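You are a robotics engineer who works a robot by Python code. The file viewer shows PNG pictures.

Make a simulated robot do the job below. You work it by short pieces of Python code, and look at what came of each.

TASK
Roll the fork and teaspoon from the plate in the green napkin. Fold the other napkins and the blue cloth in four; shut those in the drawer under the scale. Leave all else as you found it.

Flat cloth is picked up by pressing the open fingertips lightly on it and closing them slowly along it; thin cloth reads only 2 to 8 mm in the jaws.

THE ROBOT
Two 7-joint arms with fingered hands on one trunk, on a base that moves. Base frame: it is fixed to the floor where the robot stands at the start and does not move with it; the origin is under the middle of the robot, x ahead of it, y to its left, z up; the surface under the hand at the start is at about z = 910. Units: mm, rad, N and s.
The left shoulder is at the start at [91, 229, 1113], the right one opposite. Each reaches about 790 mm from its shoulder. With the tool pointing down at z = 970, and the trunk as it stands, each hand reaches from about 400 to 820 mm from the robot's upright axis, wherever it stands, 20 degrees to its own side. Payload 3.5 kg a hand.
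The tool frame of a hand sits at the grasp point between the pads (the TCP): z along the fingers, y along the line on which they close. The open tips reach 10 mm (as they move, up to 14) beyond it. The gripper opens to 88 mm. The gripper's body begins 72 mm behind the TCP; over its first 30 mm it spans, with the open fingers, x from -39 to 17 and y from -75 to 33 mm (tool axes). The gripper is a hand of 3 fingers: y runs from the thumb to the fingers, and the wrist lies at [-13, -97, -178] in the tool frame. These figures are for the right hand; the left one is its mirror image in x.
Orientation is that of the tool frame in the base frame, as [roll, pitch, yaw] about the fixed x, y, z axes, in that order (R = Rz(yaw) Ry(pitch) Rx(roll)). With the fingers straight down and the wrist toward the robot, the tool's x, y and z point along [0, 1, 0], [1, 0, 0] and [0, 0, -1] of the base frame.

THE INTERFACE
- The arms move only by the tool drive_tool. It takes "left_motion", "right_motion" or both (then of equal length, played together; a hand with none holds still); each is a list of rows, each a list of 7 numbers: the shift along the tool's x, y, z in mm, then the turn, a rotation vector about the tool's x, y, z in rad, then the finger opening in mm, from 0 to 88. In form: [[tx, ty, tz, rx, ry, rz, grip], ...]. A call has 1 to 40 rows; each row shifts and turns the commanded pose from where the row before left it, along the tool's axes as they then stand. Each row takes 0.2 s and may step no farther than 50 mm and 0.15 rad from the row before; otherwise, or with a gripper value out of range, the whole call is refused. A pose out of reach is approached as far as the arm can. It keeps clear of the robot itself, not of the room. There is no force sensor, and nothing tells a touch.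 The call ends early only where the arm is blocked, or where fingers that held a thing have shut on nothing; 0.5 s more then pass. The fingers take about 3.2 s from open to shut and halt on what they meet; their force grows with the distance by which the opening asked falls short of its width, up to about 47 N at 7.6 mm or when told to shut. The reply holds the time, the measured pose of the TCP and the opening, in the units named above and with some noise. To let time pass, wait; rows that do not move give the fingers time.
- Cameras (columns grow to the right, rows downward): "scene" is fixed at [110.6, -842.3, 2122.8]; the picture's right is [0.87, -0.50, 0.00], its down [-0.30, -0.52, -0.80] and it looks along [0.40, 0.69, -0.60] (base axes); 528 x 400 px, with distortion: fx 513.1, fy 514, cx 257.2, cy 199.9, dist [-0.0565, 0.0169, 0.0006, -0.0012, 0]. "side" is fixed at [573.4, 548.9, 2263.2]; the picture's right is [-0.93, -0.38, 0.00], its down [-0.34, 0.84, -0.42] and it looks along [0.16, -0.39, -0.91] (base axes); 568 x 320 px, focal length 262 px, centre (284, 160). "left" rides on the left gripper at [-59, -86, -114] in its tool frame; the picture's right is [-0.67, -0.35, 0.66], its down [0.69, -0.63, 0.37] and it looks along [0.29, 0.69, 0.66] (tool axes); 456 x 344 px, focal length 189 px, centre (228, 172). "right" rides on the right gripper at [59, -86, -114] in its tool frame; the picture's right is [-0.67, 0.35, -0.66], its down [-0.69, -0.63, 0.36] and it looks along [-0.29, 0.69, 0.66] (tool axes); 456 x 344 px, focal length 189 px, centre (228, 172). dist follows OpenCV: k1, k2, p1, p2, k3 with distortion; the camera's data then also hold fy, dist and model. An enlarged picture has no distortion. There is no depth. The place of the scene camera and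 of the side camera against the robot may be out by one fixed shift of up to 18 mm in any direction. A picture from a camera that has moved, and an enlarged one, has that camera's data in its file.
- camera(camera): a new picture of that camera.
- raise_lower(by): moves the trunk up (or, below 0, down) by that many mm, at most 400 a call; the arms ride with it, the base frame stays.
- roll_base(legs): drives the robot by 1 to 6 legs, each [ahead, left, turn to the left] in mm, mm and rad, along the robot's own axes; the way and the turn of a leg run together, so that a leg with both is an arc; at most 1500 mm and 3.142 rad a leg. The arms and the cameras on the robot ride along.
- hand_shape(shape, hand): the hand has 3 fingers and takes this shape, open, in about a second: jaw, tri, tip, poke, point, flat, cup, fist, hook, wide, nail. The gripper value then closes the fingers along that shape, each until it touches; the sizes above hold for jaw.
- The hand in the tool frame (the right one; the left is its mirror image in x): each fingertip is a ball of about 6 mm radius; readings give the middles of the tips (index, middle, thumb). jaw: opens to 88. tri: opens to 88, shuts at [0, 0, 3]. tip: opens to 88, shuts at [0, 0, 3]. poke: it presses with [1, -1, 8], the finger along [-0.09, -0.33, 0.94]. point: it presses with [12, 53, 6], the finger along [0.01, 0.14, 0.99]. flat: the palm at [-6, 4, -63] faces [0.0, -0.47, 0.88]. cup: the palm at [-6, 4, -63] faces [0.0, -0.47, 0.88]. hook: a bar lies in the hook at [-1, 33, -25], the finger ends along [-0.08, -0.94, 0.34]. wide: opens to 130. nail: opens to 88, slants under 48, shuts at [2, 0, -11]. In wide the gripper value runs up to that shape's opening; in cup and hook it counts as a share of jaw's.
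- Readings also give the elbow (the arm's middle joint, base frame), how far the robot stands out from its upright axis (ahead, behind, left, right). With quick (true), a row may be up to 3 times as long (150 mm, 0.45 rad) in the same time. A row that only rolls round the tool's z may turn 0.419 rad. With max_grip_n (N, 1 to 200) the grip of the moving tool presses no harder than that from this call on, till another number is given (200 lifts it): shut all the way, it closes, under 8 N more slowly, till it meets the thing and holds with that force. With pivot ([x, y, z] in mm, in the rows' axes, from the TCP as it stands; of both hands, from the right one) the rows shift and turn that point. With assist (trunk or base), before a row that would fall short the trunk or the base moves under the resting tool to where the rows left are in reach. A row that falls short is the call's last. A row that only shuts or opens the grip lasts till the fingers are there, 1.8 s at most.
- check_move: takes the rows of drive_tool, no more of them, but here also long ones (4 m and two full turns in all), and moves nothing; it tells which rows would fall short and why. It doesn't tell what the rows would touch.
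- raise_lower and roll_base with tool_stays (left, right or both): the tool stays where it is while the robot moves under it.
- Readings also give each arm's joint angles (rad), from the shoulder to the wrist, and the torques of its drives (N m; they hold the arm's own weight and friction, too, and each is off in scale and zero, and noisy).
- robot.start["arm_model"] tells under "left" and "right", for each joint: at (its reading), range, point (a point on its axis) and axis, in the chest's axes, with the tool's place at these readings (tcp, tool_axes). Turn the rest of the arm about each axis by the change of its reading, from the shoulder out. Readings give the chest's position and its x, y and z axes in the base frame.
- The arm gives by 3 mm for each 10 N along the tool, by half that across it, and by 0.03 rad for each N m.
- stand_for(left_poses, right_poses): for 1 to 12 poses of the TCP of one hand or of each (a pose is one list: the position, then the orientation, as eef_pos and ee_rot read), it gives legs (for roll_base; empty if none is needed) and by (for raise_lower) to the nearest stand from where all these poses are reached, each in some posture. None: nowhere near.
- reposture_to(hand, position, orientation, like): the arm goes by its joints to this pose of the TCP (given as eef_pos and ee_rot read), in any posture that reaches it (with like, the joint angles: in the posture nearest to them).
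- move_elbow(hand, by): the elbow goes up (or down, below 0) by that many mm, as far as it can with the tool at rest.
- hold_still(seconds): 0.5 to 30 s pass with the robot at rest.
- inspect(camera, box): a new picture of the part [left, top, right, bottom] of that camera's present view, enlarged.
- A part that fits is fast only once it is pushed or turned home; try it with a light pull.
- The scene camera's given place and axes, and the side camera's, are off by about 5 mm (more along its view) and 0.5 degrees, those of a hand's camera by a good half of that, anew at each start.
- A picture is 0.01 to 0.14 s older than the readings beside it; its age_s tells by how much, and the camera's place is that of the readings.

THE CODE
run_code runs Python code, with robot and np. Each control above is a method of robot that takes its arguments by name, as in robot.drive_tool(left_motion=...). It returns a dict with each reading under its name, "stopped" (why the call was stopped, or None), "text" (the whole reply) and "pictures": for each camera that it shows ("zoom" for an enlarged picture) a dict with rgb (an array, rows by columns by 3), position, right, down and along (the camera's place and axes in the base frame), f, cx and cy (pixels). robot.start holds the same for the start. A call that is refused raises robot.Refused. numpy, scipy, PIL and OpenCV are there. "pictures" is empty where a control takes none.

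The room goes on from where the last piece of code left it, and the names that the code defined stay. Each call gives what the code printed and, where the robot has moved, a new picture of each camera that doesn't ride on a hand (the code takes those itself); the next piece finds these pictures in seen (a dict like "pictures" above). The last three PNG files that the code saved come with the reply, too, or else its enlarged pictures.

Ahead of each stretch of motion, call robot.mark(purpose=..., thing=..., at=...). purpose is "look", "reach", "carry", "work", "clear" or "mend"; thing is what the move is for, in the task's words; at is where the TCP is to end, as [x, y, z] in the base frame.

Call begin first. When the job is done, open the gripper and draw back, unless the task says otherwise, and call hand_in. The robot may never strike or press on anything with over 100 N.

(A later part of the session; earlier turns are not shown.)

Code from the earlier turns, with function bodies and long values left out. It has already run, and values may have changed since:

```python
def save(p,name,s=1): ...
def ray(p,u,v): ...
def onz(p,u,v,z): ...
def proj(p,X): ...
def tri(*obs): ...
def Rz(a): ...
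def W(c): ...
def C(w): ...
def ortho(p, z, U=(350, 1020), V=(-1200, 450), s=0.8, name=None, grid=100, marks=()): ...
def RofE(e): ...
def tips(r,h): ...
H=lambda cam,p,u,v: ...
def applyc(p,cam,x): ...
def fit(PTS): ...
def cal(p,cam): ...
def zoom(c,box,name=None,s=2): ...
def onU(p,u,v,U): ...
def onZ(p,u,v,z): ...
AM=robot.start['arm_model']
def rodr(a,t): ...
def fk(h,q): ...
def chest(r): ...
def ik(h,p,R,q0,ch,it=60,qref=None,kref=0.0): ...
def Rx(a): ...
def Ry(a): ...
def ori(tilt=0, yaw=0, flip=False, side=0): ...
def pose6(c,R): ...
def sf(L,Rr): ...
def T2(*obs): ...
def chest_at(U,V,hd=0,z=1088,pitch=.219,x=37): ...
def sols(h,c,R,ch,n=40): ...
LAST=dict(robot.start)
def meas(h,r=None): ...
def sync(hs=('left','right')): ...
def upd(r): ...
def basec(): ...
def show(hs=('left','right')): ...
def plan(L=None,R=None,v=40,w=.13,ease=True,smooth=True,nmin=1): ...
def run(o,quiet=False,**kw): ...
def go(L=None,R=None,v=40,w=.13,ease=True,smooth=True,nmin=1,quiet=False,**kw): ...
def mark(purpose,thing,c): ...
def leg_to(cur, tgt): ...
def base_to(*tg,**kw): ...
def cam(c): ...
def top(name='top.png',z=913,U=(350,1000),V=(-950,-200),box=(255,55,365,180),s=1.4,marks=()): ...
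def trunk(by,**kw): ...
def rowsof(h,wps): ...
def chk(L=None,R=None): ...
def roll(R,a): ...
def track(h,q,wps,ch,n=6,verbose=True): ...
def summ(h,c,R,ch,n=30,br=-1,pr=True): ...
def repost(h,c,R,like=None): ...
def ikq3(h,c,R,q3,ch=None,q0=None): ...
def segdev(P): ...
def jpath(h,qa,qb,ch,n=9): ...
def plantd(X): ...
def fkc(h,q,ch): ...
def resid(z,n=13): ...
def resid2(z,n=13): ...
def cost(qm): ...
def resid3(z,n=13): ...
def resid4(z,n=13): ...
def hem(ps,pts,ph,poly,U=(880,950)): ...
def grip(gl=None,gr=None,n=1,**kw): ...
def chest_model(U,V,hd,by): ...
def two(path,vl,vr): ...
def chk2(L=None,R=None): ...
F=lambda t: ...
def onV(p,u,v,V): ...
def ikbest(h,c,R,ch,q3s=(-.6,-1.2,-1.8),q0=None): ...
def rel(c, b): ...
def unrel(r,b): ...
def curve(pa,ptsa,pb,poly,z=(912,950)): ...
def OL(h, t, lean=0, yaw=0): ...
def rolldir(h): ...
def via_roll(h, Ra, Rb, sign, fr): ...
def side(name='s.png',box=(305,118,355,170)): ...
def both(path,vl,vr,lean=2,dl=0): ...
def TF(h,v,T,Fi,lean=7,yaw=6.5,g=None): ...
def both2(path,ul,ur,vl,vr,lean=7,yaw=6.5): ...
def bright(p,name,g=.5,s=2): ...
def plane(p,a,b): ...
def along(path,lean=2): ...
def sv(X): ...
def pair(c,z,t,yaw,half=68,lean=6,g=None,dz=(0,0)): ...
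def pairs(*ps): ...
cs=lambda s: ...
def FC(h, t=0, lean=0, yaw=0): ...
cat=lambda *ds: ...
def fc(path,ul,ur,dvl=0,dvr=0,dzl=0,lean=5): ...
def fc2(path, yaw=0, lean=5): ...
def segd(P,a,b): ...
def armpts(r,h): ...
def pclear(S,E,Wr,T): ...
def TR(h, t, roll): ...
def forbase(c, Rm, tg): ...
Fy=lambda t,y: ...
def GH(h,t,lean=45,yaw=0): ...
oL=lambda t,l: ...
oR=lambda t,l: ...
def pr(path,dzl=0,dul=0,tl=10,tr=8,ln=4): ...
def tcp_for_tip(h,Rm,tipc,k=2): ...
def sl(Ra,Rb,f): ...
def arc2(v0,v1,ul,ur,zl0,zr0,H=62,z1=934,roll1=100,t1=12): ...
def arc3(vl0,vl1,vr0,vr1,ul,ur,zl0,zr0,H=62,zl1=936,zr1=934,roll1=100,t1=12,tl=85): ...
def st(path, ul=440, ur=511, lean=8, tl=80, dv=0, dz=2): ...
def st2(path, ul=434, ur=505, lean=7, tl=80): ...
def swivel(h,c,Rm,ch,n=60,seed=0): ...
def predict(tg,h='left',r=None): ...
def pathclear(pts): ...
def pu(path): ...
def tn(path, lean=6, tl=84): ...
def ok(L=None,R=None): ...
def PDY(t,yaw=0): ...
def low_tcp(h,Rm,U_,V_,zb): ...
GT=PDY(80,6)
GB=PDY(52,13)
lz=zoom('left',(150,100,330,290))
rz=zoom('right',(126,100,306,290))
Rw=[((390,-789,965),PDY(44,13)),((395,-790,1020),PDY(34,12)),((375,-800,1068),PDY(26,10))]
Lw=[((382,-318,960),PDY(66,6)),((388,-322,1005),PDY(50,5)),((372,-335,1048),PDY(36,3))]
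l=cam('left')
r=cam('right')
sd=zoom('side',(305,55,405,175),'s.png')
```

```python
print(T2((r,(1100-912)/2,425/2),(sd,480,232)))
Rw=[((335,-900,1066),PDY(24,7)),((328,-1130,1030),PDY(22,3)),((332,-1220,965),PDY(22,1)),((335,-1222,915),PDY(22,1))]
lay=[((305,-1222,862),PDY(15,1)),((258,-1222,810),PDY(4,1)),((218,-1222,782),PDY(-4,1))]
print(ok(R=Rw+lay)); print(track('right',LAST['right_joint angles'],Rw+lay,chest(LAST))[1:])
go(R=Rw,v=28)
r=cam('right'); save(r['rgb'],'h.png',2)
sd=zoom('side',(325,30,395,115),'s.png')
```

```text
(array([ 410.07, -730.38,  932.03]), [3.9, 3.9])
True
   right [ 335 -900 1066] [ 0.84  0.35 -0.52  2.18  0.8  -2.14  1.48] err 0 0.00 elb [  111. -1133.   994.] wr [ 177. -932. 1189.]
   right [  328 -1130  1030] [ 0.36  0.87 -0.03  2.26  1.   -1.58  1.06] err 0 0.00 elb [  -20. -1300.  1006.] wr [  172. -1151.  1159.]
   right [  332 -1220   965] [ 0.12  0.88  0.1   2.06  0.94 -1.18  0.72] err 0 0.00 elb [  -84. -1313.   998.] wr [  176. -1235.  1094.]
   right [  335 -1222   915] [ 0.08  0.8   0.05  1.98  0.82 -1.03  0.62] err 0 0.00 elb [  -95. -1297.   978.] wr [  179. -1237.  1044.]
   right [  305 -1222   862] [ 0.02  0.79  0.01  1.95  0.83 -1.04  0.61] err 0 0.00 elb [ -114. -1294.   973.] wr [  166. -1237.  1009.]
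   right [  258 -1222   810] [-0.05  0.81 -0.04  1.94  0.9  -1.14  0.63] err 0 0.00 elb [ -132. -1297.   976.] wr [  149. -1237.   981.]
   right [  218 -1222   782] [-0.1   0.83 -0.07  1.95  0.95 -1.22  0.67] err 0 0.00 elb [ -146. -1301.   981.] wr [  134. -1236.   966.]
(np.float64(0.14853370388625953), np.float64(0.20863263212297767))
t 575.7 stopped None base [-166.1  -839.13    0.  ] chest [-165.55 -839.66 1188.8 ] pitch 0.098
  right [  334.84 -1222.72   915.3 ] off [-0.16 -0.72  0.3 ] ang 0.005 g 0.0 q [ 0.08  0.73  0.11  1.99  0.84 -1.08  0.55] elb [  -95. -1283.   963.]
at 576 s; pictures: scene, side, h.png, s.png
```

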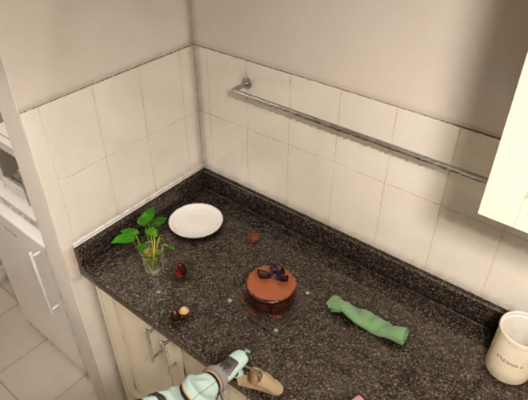

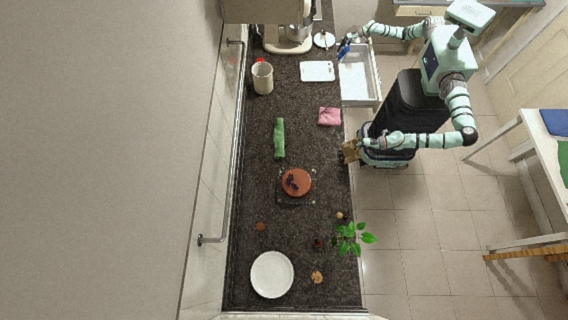

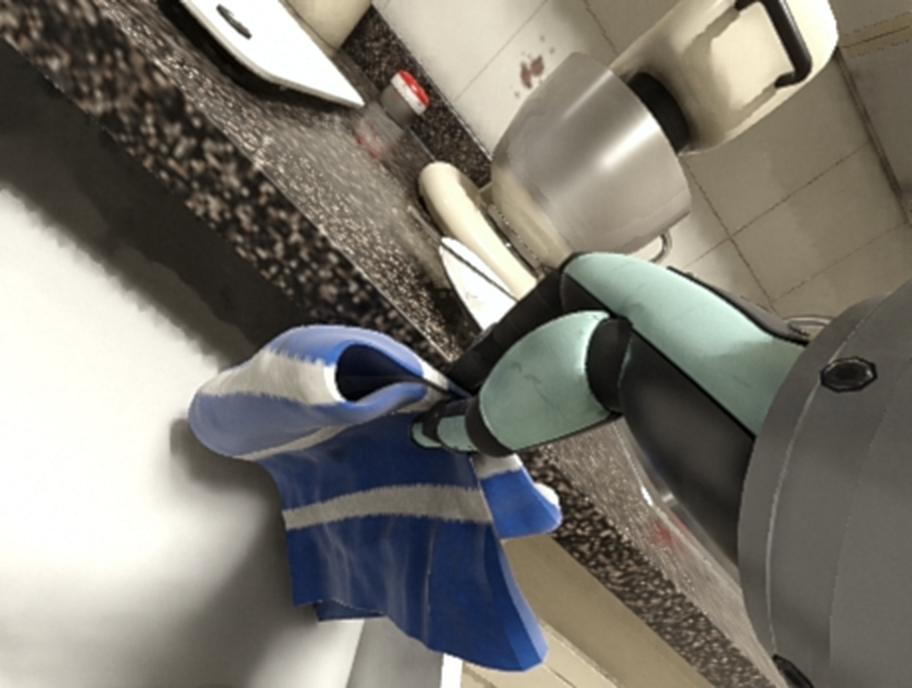

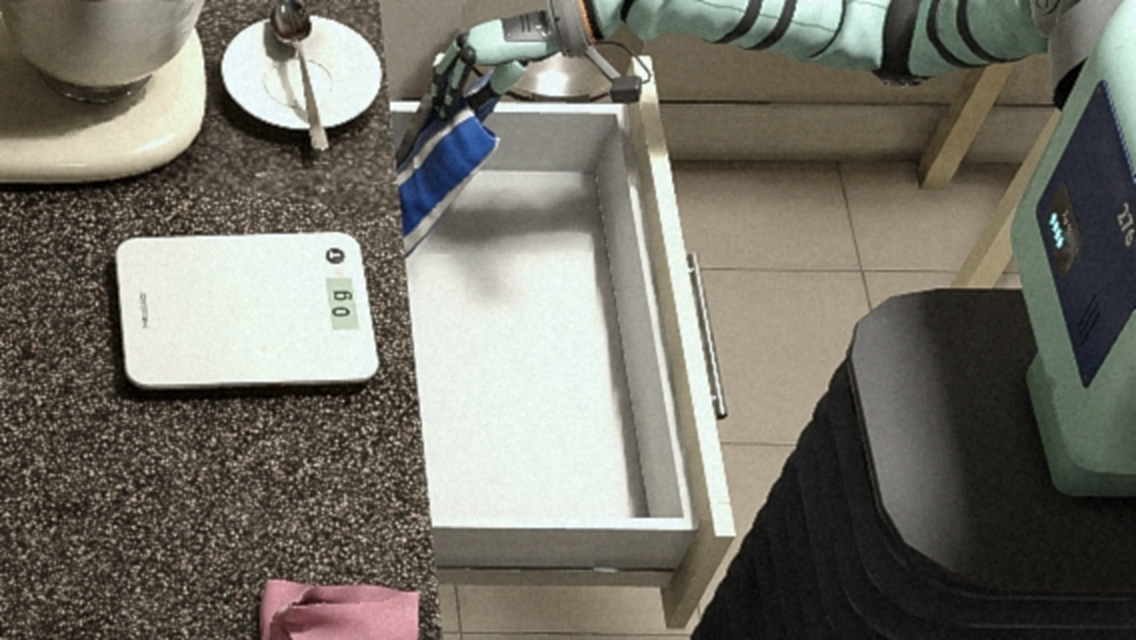

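```python
rz=zoom('right',(130,290,250,344),'r.png')
for z in (740,745,750,755,760,765): print(z,onZ(r,362/2,624/2,z),onZ(r,350/2,686/2,z),onZ(sd,480/2,170/2,z),onZ(sd,597/2,172/2,z))
for z in (830,840,850): print(z,onZ(r,443/2,680/2,z),onZ(sd,520/2,113/2,z))
```

```text
740 [  355.1  -1327.97   740.  ] [  322.66 -1331.74   740.  ] [  256.58 -1331.92   740.  ] [  134.94 -1330.44   740.  ]
745 [  352.22 -1324.76   745.  ] [  320.44 -1328.45   745.  ] [  258.15 -1326.52   745.  ] [  136.9  -1325.05   745.  ]
750 [  349.34 -1321.55   750.  ] [  318.22 -1325.17   750.  ] [  259.72 -1321.13   750.  ] [  138.87 -1319.67   750.  ]
755 [  346.46 -1318.34   755.  ] [  316.   -1321.88   755.  ] [  261.29 -1315.74   755.  ] [  140.84 -1314.28   755.  ]
760 [  343.58 -1315.13   760.  ] [  313.77 -1318.59   760.  ] [  262.85 -1310.35   760.  ] [  142.81 -1308.89   760.  ]
765 [  340.7  -1311.92   765.  ] [  311.55 -1315.31   765.  ] [  264.42 -1304.95   765.  ] [  144.78 -1303.5    765.  ]
830 [  302.57 -1321.81   830.  ] [  238.13 -1312.67   830.  ]
840 [  296.86 -1312.09   840.  ] [  241.59 -1301.34   840.  ]
850 [  291.14 -1302.38   850.  ] [  245.06 -1290.01   850.  ]
at 576 s; pictures: r.png
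```

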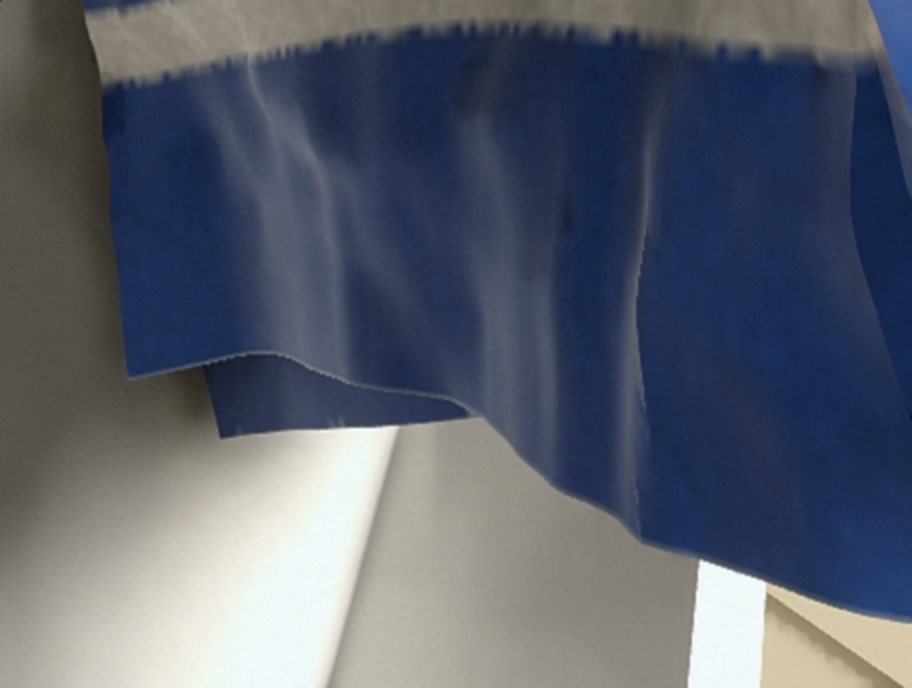

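```python
lay=[((326,-1222,890),PDY(20,1)),((300,-1222,852),PDY(14,1)),((262,-1222,812),PDY(5,1)),((226,-1222,786),PDY(-3,1))]
go(R=lay,v=14,w=.08)
r=cam('right'); save(r['rgb'],'h.png',2)
sd=zoom('side',(325,30,395,90),'s.png')
```

```text
t 579.8 stopped None base [-166.1  -839.13    0.  ] chest [-165.52 -839.57 1187.7 ] pitch 0.099
  right [  226.04 -1221.93   786.9 ] off [0.04 0.07 0.9 ] ang 0.008 g 0.0 q [-0.09  0.75 -0.    1.96  0.96 -1.29  0.61] elb [ -145. -1286.   964.]
at 580 s; pictures: scene, side, h.png, s.png
```

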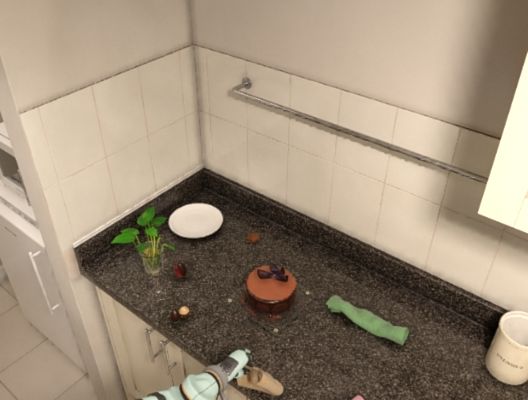

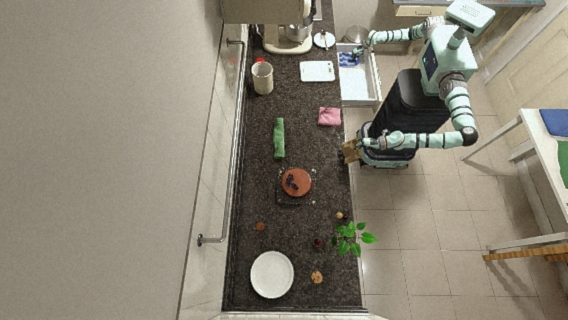

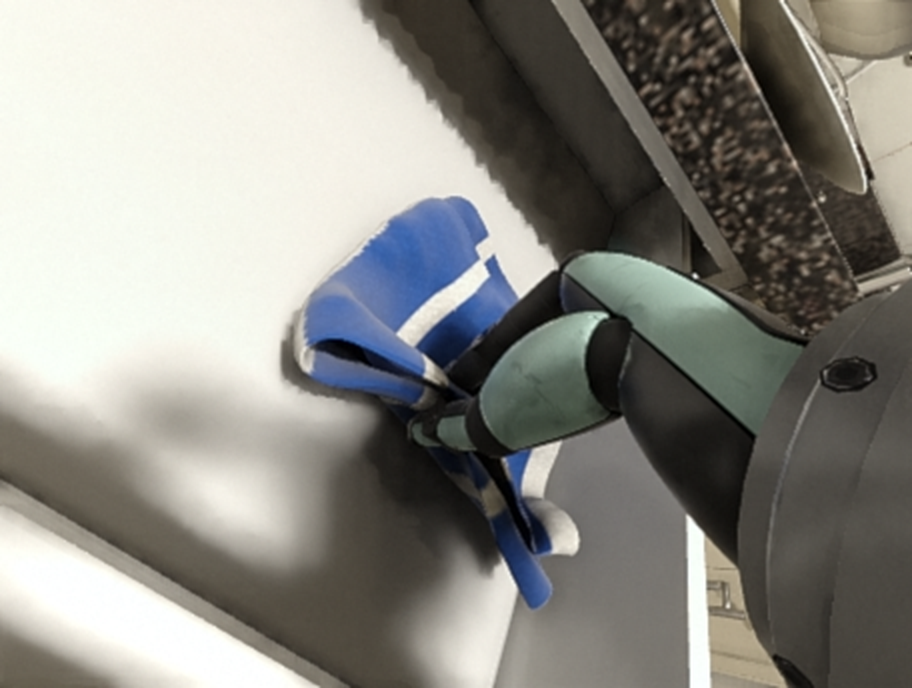

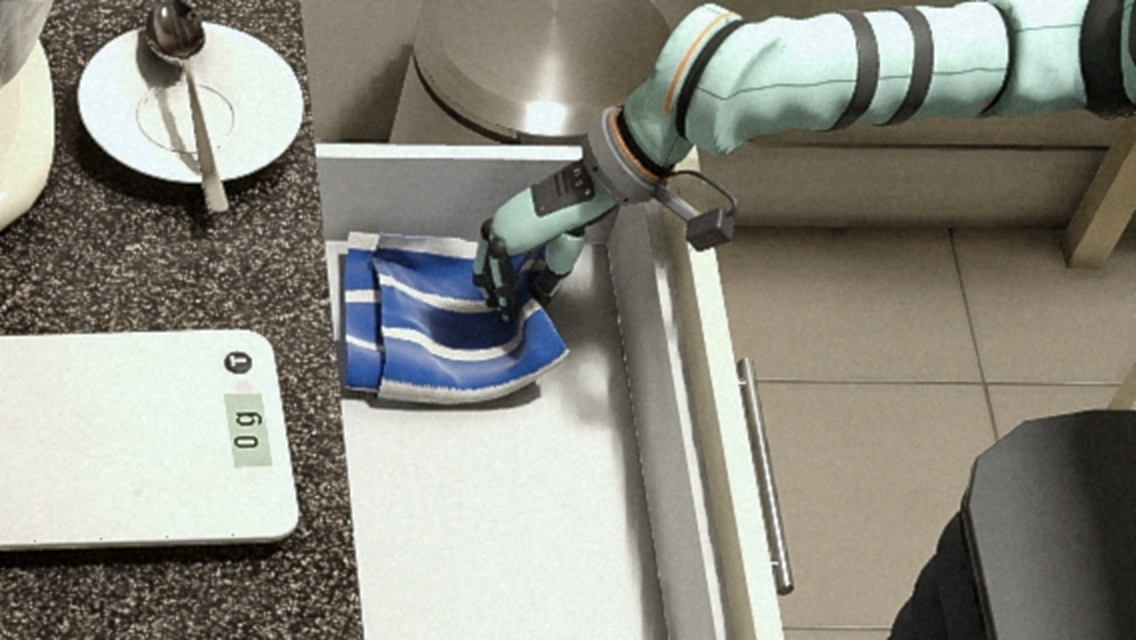

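```python
import inspect as _i
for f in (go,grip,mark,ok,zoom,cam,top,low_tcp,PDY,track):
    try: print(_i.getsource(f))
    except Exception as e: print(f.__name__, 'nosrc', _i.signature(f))
show()
zoom('side',(325,30,395,115),'z1.png')
cam('right','r.png')
```

```text
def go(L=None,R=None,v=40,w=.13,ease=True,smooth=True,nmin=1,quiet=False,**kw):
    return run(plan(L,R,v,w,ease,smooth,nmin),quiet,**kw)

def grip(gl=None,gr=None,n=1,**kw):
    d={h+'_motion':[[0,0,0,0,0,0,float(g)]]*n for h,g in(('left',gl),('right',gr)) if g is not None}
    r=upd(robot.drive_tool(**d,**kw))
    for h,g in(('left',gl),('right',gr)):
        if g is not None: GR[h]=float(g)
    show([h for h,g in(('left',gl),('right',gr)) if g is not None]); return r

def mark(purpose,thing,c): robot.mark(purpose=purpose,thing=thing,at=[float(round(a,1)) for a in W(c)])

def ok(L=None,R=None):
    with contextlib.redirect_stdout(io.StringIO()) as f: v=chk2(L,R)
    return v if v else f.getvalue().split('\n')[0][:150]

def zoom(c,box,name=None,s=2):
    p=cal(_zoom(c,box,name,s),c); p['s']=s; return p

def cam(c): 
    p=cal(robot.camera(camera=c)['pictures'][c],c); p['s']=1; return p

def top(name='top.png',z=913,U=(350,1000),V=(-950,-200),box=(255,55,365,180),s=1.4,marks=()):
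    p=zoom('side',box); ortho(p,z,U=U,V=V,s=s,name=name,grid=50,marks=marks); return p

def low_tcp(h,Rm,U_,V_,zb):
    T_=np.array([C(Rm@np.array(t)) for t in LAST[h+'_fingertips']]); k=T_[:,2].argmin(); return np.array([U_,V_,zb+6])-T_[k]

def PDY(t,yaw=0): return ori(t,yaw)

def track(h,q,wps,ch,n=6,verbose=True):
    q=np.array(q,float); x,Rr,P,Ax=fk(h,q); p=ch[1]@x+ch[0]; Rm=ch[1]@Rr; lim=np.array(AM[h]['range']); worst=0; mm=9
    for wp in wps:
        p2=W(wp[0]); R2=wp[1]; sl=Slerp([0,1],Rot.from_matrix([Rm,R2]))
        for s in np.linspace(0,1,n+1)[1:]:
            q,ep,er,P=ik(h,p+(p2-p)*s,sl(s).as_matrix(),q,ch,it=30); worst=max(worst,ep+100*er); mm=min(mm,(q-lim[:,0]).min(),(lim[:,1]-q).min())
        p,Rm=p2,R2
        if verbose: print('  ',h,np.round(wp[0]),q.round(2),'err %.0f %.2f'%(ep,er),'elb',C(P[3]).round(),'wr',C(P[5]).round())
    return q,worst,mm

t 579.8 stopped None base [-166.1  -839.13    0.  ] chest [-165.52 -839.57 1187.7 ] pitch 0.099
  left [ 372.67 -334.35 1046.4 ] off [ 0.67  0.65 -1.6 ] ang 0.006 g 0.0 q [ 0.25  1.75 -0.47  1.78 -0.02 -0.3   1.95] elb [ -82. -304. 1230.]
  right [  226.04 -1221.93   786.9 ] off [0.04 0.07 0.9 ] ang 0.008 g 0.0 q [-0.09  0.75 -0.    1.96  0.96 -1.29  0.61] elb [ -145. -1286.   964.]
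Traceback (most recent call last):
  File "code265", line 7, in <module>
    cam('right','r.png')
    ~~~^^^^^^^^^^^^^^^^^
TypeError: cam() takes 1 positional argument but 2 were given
at 580 s; pictures: z1.png
```

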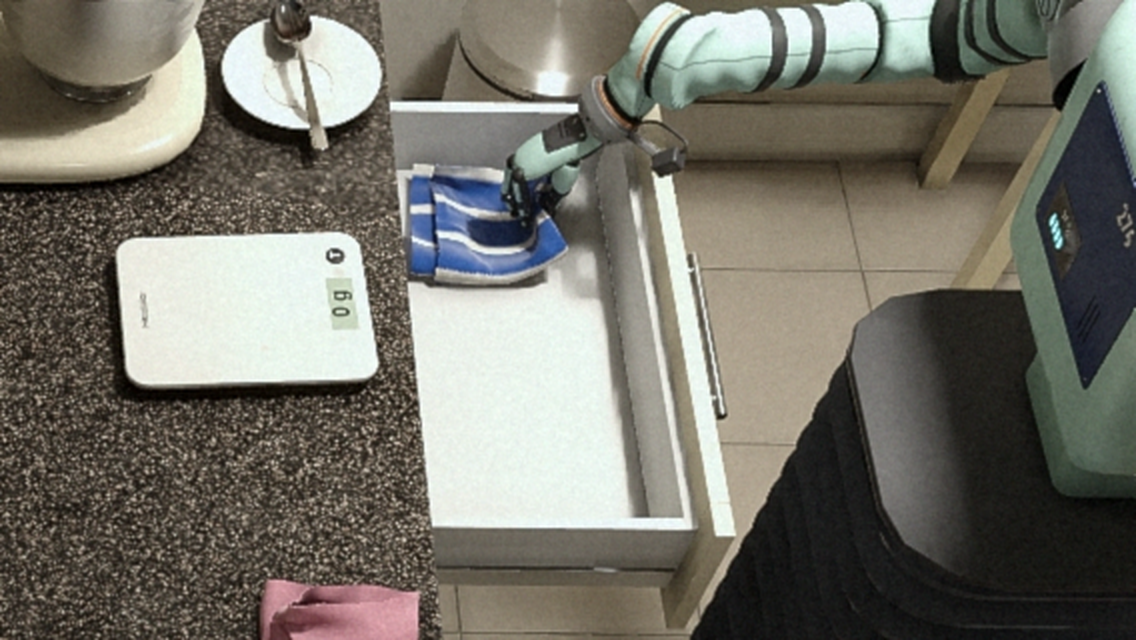

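```python
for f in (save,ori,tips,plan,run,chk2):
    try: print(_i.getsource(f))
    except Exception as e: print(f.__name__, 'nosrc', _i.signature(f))
p=cam('right'); 
from PIL import Image
Image.fromarray(p['rgb']).resize((912,688),Image.LANCZOS).save('r.png')
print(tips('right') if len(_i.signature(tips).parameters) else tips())
p=zoom('side',(340,38,380,72),'z2.png')
```

```text
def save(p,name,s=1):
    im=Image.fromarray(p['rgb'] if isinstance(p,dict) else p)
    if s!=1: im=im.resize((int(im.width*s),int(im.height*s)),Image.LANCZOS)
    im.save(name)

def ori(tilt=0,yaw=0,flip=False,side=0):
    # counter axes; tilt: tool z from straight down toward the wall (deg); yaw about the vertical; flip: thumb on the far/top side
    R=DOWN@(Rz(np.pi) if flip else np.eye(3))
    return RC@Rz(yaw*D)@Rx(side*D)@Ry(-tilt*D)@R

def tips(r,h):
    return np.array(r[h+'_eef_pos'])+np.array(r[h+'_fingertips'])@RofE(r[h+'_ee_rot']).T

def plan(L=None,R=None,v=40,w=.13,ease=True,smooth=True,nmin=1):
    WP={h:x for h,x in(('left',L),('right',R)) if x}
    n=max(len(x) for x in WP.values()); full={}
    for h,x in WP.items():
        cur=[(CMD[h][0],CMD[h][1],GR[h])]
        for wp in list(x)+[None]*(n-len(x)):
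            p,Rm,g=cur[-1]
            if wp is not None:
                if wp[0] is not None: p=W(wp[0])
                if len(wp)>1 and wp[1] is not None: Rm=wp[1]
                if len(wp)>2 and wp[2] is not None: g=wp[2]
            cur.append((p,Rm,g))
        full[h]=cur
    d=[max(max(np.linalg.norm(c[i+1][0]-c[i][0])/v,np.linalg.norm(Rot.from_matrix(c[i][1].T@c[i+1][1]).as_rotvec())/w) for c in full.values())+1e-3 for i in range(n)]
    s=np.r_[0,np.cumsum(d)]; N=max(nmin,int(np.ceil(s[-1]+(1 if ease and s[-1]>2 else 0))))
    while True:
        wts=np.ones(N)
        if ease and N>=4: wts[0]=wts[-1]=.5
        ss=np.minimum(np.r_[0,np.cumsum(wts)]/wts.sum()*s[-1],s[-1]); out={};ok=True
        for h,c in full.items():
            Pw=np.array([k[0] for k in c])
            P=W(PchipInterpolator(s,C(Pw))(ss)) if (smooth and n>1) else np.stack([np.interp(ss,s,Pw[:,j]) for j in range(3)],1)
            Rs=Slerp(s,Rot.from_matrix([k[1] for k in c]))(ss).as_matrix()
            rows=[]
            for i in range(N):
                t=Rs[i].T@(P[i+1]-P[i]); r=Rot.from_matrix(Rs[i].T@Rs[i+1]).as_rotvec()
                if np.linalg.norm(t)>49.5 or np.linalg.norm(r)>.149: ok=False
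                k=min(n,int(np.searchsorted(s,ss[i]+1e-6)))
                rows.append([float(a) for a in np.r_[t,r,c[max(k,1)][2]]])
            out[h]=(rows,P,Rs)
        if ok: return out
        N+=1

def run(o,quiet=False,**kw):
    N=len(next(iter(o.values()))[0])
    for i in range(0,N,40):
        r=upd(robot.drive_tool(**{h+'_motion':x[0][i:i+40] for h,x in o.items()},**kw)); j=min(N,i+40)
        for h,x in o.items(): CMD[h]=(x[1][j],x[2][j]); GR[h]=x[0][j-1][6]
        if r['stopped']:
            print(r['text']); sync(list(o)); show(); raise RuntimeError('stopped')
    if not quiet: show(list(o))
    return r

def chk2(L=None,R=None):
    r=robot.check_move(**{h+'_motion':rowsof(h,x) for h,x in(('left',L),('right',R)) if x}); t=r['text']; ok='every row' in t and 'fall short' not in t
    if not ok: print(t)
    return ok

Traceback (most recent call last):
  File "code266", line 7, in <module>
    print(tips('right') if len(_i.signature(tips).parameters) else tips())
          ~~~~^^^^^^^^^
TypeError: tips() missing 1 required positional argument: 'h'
at 580 s; pictures: r.png
```

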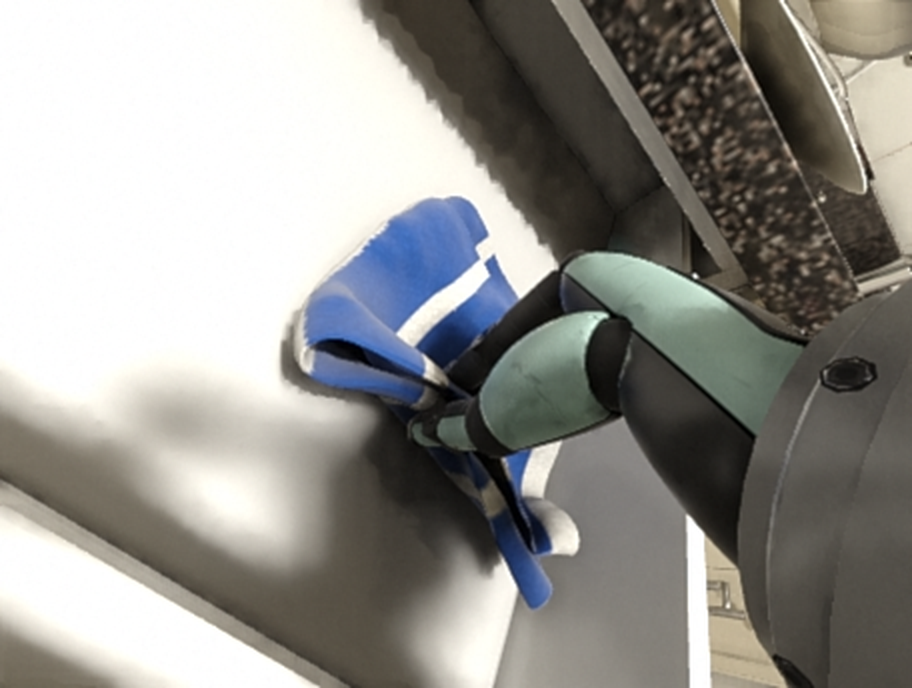

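```python
mark('clear','blue cloth',(220,-1222,780))
go(R=[((220,-1222,780),PDY(-3,1),36)],nmin=3)
grip(None,36,n=1)
p=cam('right'); save(p,'r.png',2)
p=zoom('side',(340,38,380,72),'z2.png')
print(C(tips(LAST,'right')).round())
```

```text
t 580.9 stopped None base [-166.1  -839.13    0.  ] chest [-165.61 -839.53 1187.7 ] pitch 0.099
  right [  219.77 -1222.08   780.9 ] off [-0.23 -0.08  0.9 ] ang 0.008 g 34.2 q [-0.11  0.74 -0.01  1.96  0.94 -1.27  0.6 ] elb [ -152. -1284.   963.]
t 581.4 stopped None base [-166.1  -839.13    0.  ] chest [-165.61 -839.53 1187.7 ] pitch 0.099
  right [  219.83 -1222.21   780.8 ] off [-0.17 -0.21  0.8 ] ang 0.008 g 36.0 q [-0.11  0.74 -0.01  1.96  0.94 -1.27  0.6 ] elb [ -152. -1284.   963.]
[[  244. -1217.   777.]
 [  244. -1230.   777.]
 [  195. -1223.   779.]]
at 581 s; pictures: scene, side, r.png, z2.png
```

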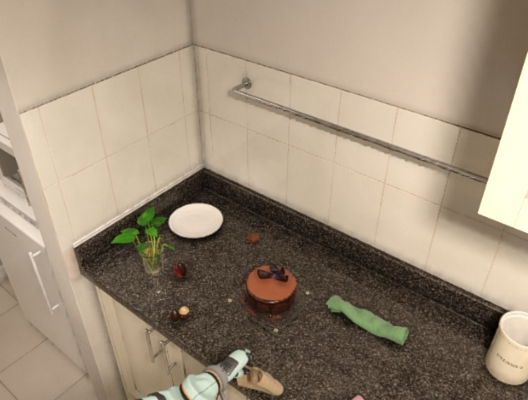

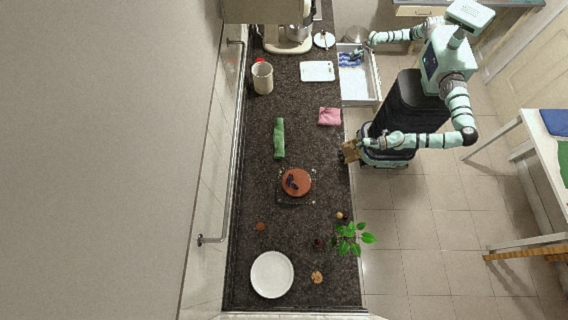

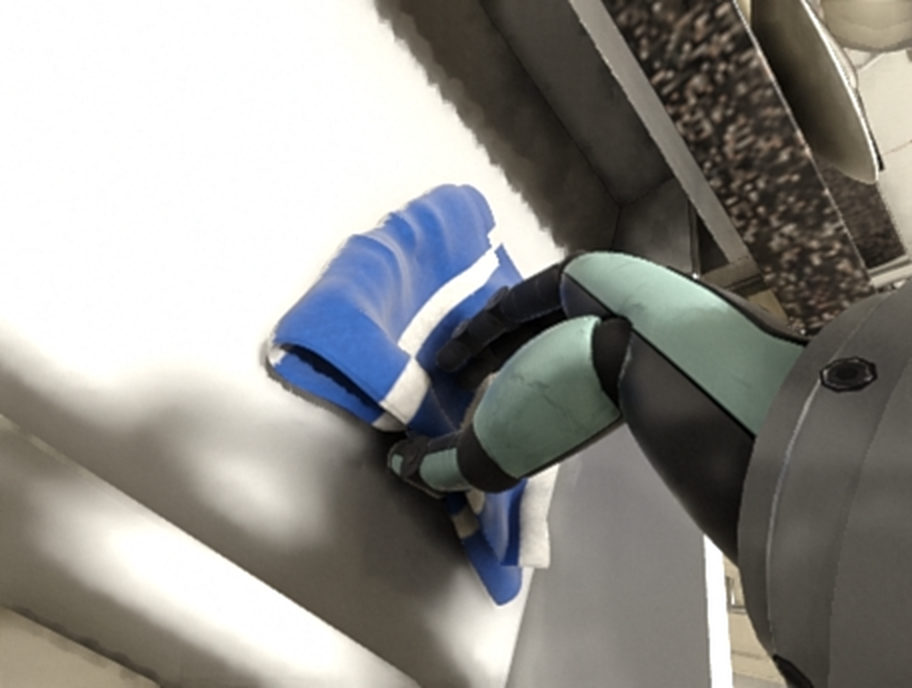

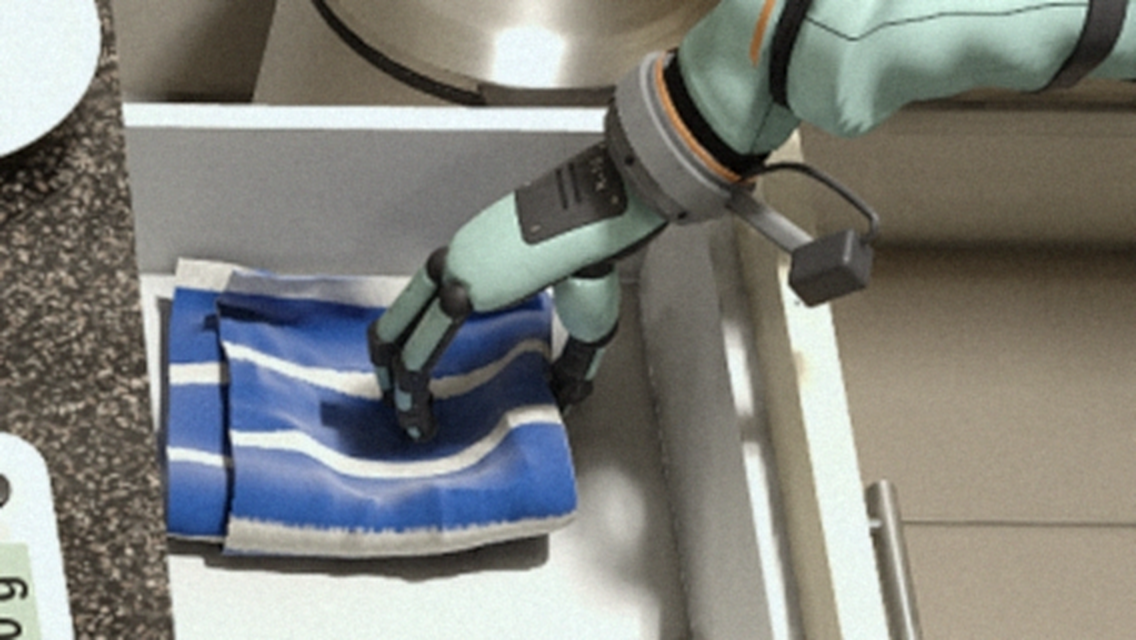

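```python
mark('clear','blue cloth',(190,-1222,860))
go(R=[((206,-1222,788),PDY(-1,1),36),((196,-1222,815),PDY(3,1),36),((192,-1222,860),PDY(12,1),36)],v=22)
p=cam('right'); save(p,'r.png',2)
p=zoom('side',(340,38,380,72),'z2.png')
print(C(tips(LAST,'right')).round())
```

```text
t 583.1 stopped None base [-166.1  -839.13    0.  ] chest [-166.24 -839.5  1188.5 ] pitch 0.098
  right [  192.12 -1222.35   860.7 ] off [ 0.12 -0.35  0.7 ] ang 0.004 g 36.0 q [-0.36  0.73  0.19  2.26  0.88 -1.09  0.55] elb [ -222. -1282.   981.]
[[  216. -1217.   863.]
 [  217. -1230.   863.]
 [  169. -1223.   853.]]
at 583 s; pictures: scene, side, r.png, z2.png
```

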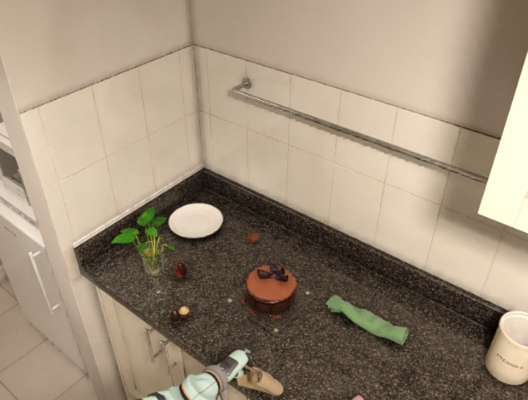

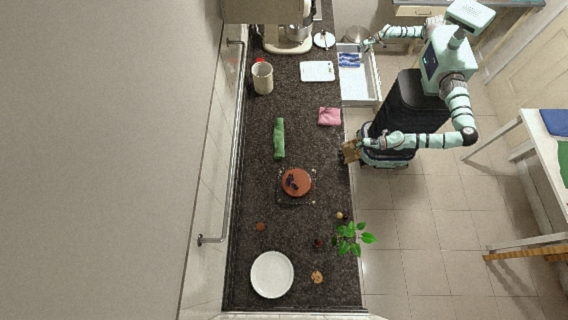

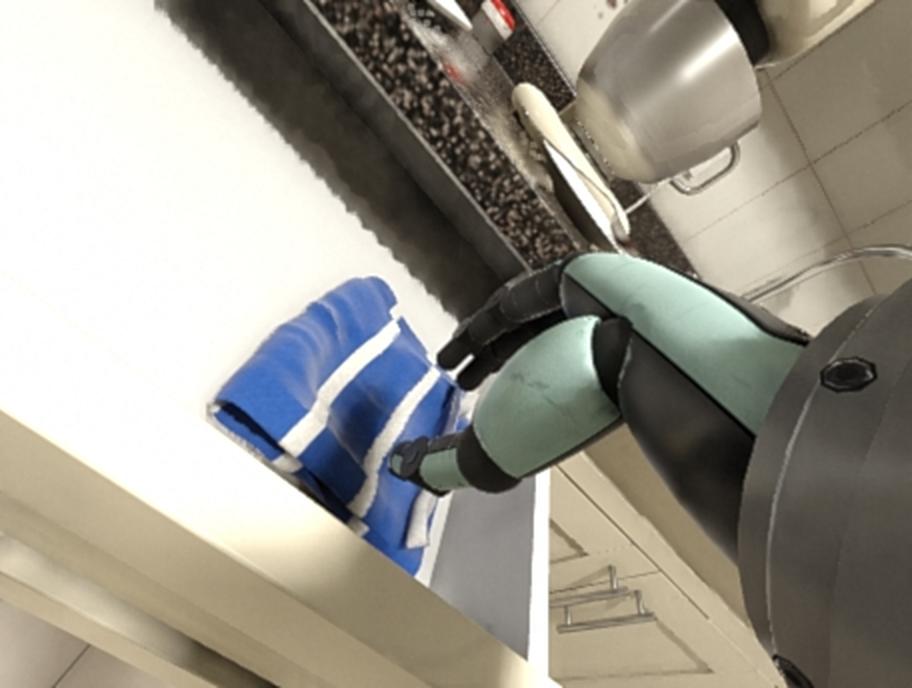

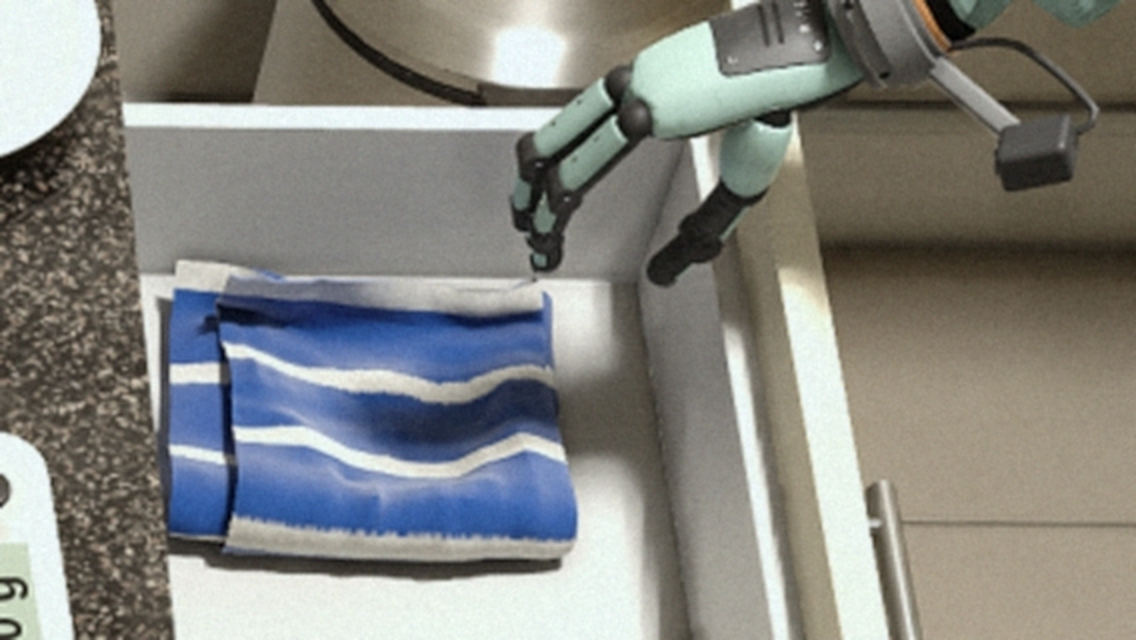

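```python
p=zoom('right',(95,125,255,300),'z1.png')
p=zoom('side',(325,125,385,180),'z2.png')
p=cam('left'); save(p,'l.png',2)
```

```text
at 583 s; pictures: z1.png, z2.png, l.png
```

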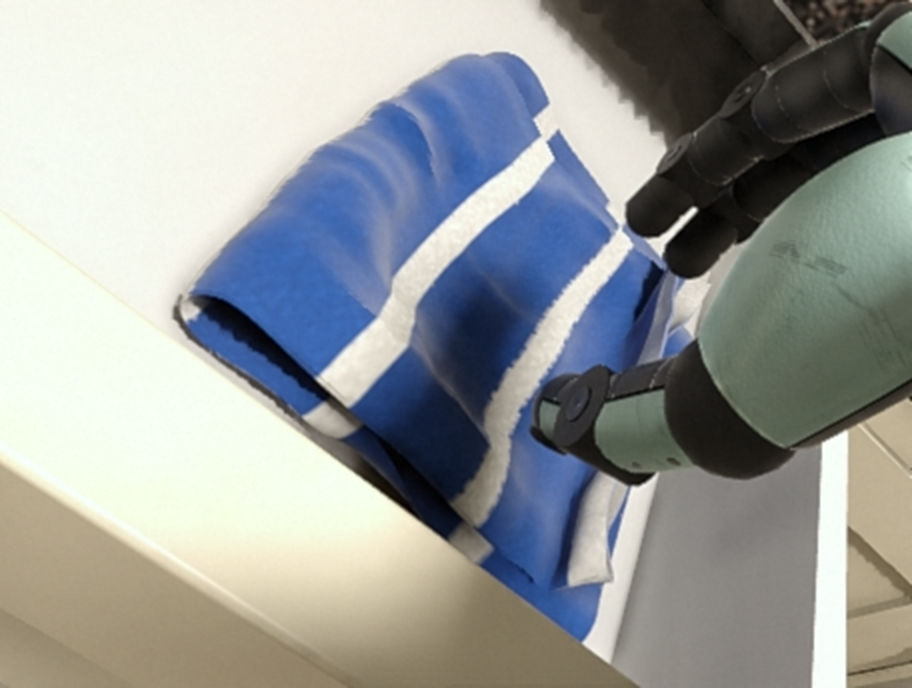

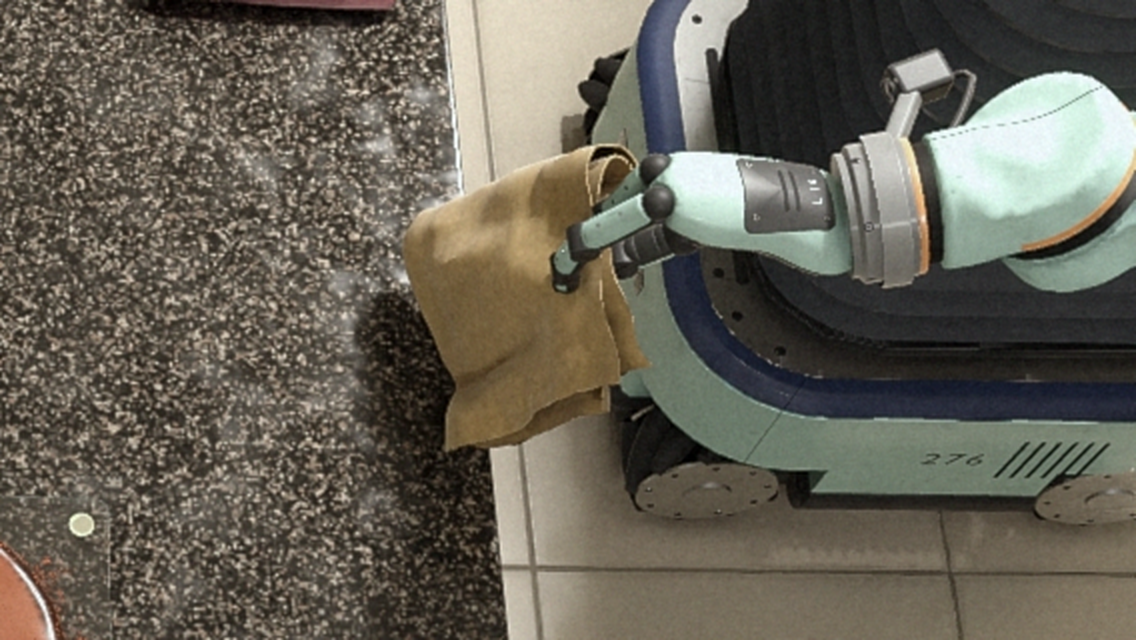

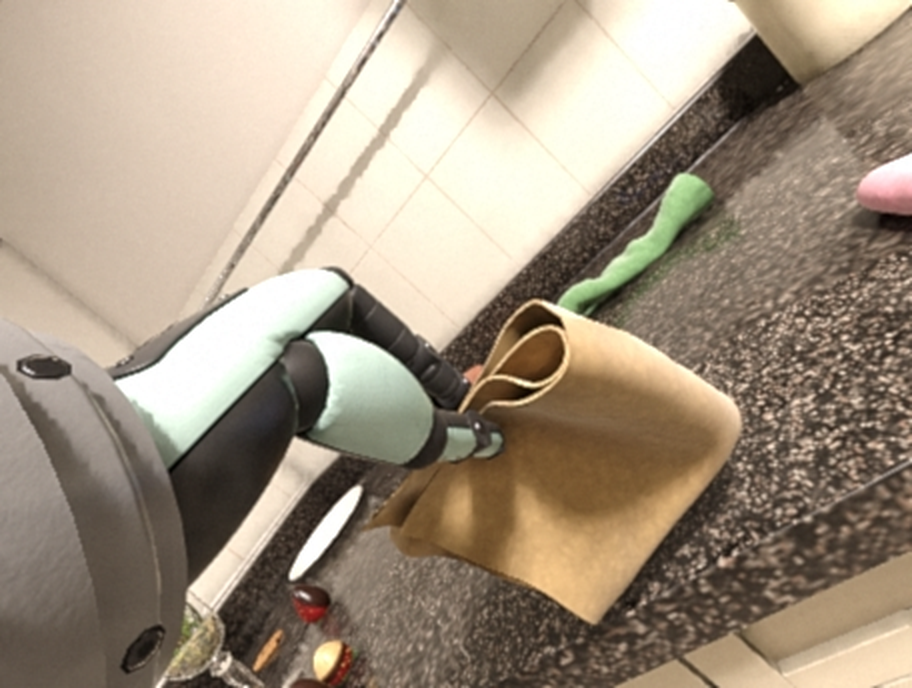

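```python
pr=zoom('right',(180,200,250,295),'z1.png')
ps=zoom('side',(343,46,367,60),'z2.png')
print(pr['rgb'].shape,ps['rgb'].shape)
```

```text
(344, 456, 3) (320, 568, 3)
at 583 s; pictures: z1.png, z2.png
```

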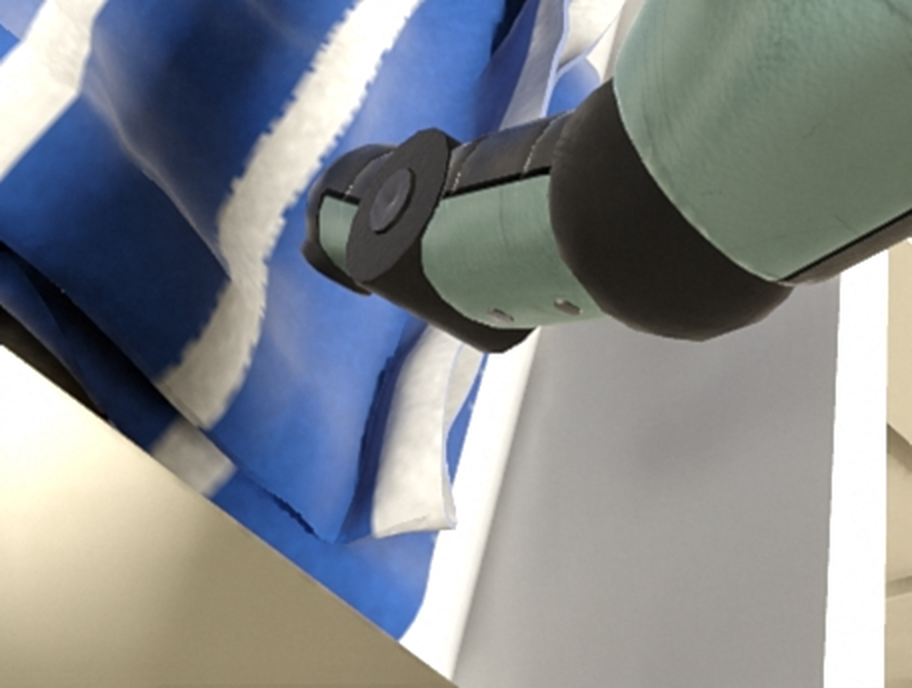

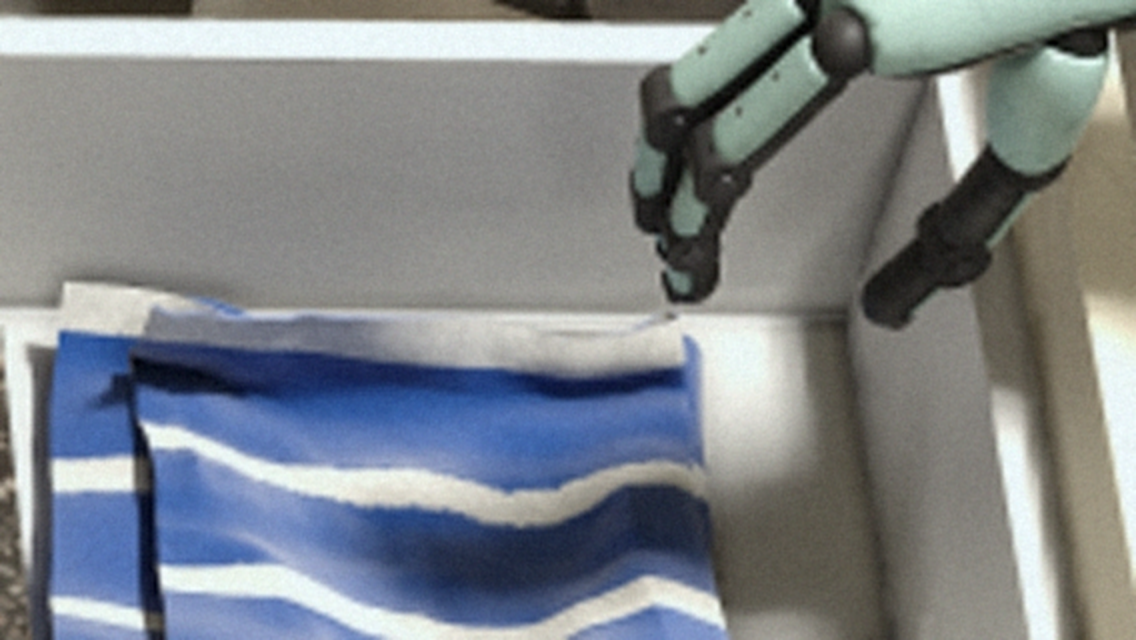

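```python
print('cuff tip near',T2((pr,455,527),(ps,682,320)))
print('white/blue near',T2((pr,375,537),(ps,685,364)))
print('stripe near',T2((pr,205,430),(ps,700,466)))
for n,(u,v) in dict(tip=(455,527),wb=(375,537),base=(333,540),s1=(205,430),s2=(160,385),bot=(405,640)).items(): print(n,onU(pr,u/2,v/2,198).round())
```

```text
cuff tip near (array([  191.73, -1289.27,   781.59]), [4.0, 4.0])
white/blue near (array([  189.15, -1283.83,   771.82]), [2.9, 2.9])
stripe near (array([  188.21, -1252.68,   768.95]), [2.1, 2.1])
tip [  198. -1298.   776.]
wb [  198. -1295.   760.]
base [  198. -1292.   752.]
s1 [  198. -1261.   755.]
s2 [  198. -1250.   757.]
bot [  198. -1320.   741.]
at 583 s; pictures: none, as the robot has not moved
```

```python
for sd in (-15,15):
    Rm=ori(2,0,side=sd); print(sd,C(Rm[:,2]).round(2))
Rs=ori(2,3,side=-14)
print(ok(R=[((255,-1245,820),Rs,88),((272,-1258,790),Rs,88),((272,-1285,783),Rs,88),((272,-1298,774),Rs,88)]))
track('right',LAST['right_joints'] if 'right_joints' in LAST else None,[((255,-1245,820),Rs),((272,-1298,774),Rs)],chest(LAST)) if 'right_joints' in LAST else print([k for k in LAST if k.startswith('right')])
print(np.array(AM['right']['range']).round(2))
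```

```text
-15 [ 0.03 -0.26 -0.97]
15 [ 0.03  0.26 -0.97]
True
['right_eef_pos', 'right_ee_rot', 'right_grip_width', 'right_shape', 'right_fingertips', 'right_joint angles', 'right_joint torques', 'right_elbow', "right joints allow a turn about the tool's z of"]
[[-1.15  2.97]
 [-0.4   2.57]
 [-2.57  2.57]
 [ 0.03  2.51]
 [-2.86  2.86]
 [-2.86  2.86]
 [-3.    3.  ]]
at 583 s; pictures: scene, side
```

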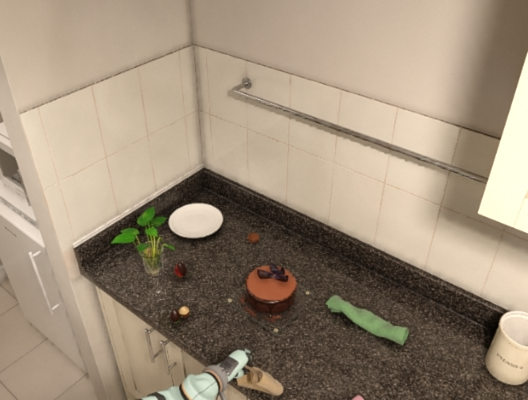

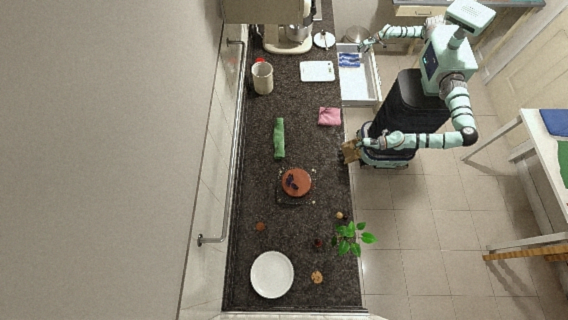

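```python
mark('reach','blue cloth',(274,-1254,796))
go(R=[((250,-1244,835),ori(5,3,side=-10),88),((274,-1254,796),Rs,88)],v=22,nmin=8)
print(C(tips(LAST,'right')).round())
pr2=cam('right'); save(pr2,'r.png',2)
pr2z=zoom('right',(150,130,310,300),'z1.png')
```

```text
t 585.1 stopped None base [-166.1  -839.13    0.  ] chest [-165.61 -839.53 1188.9 ] pitch 0.098
  right [  274.06 -1253.62   796.3 ] off [0.06 0.38 0.3 ] ang 0.006 g 82.6 q [ 0.02  0.74 -0.05  1.87  0.71 -1.23  0.52] elb [ -115. -1282.   961.]
[[  323. -1246.   795.]
 [  324. -1260.   797.]
 [  223. -1257.   794.]]
at 585 s; pictures: scene, side, r.png, z1.png
```

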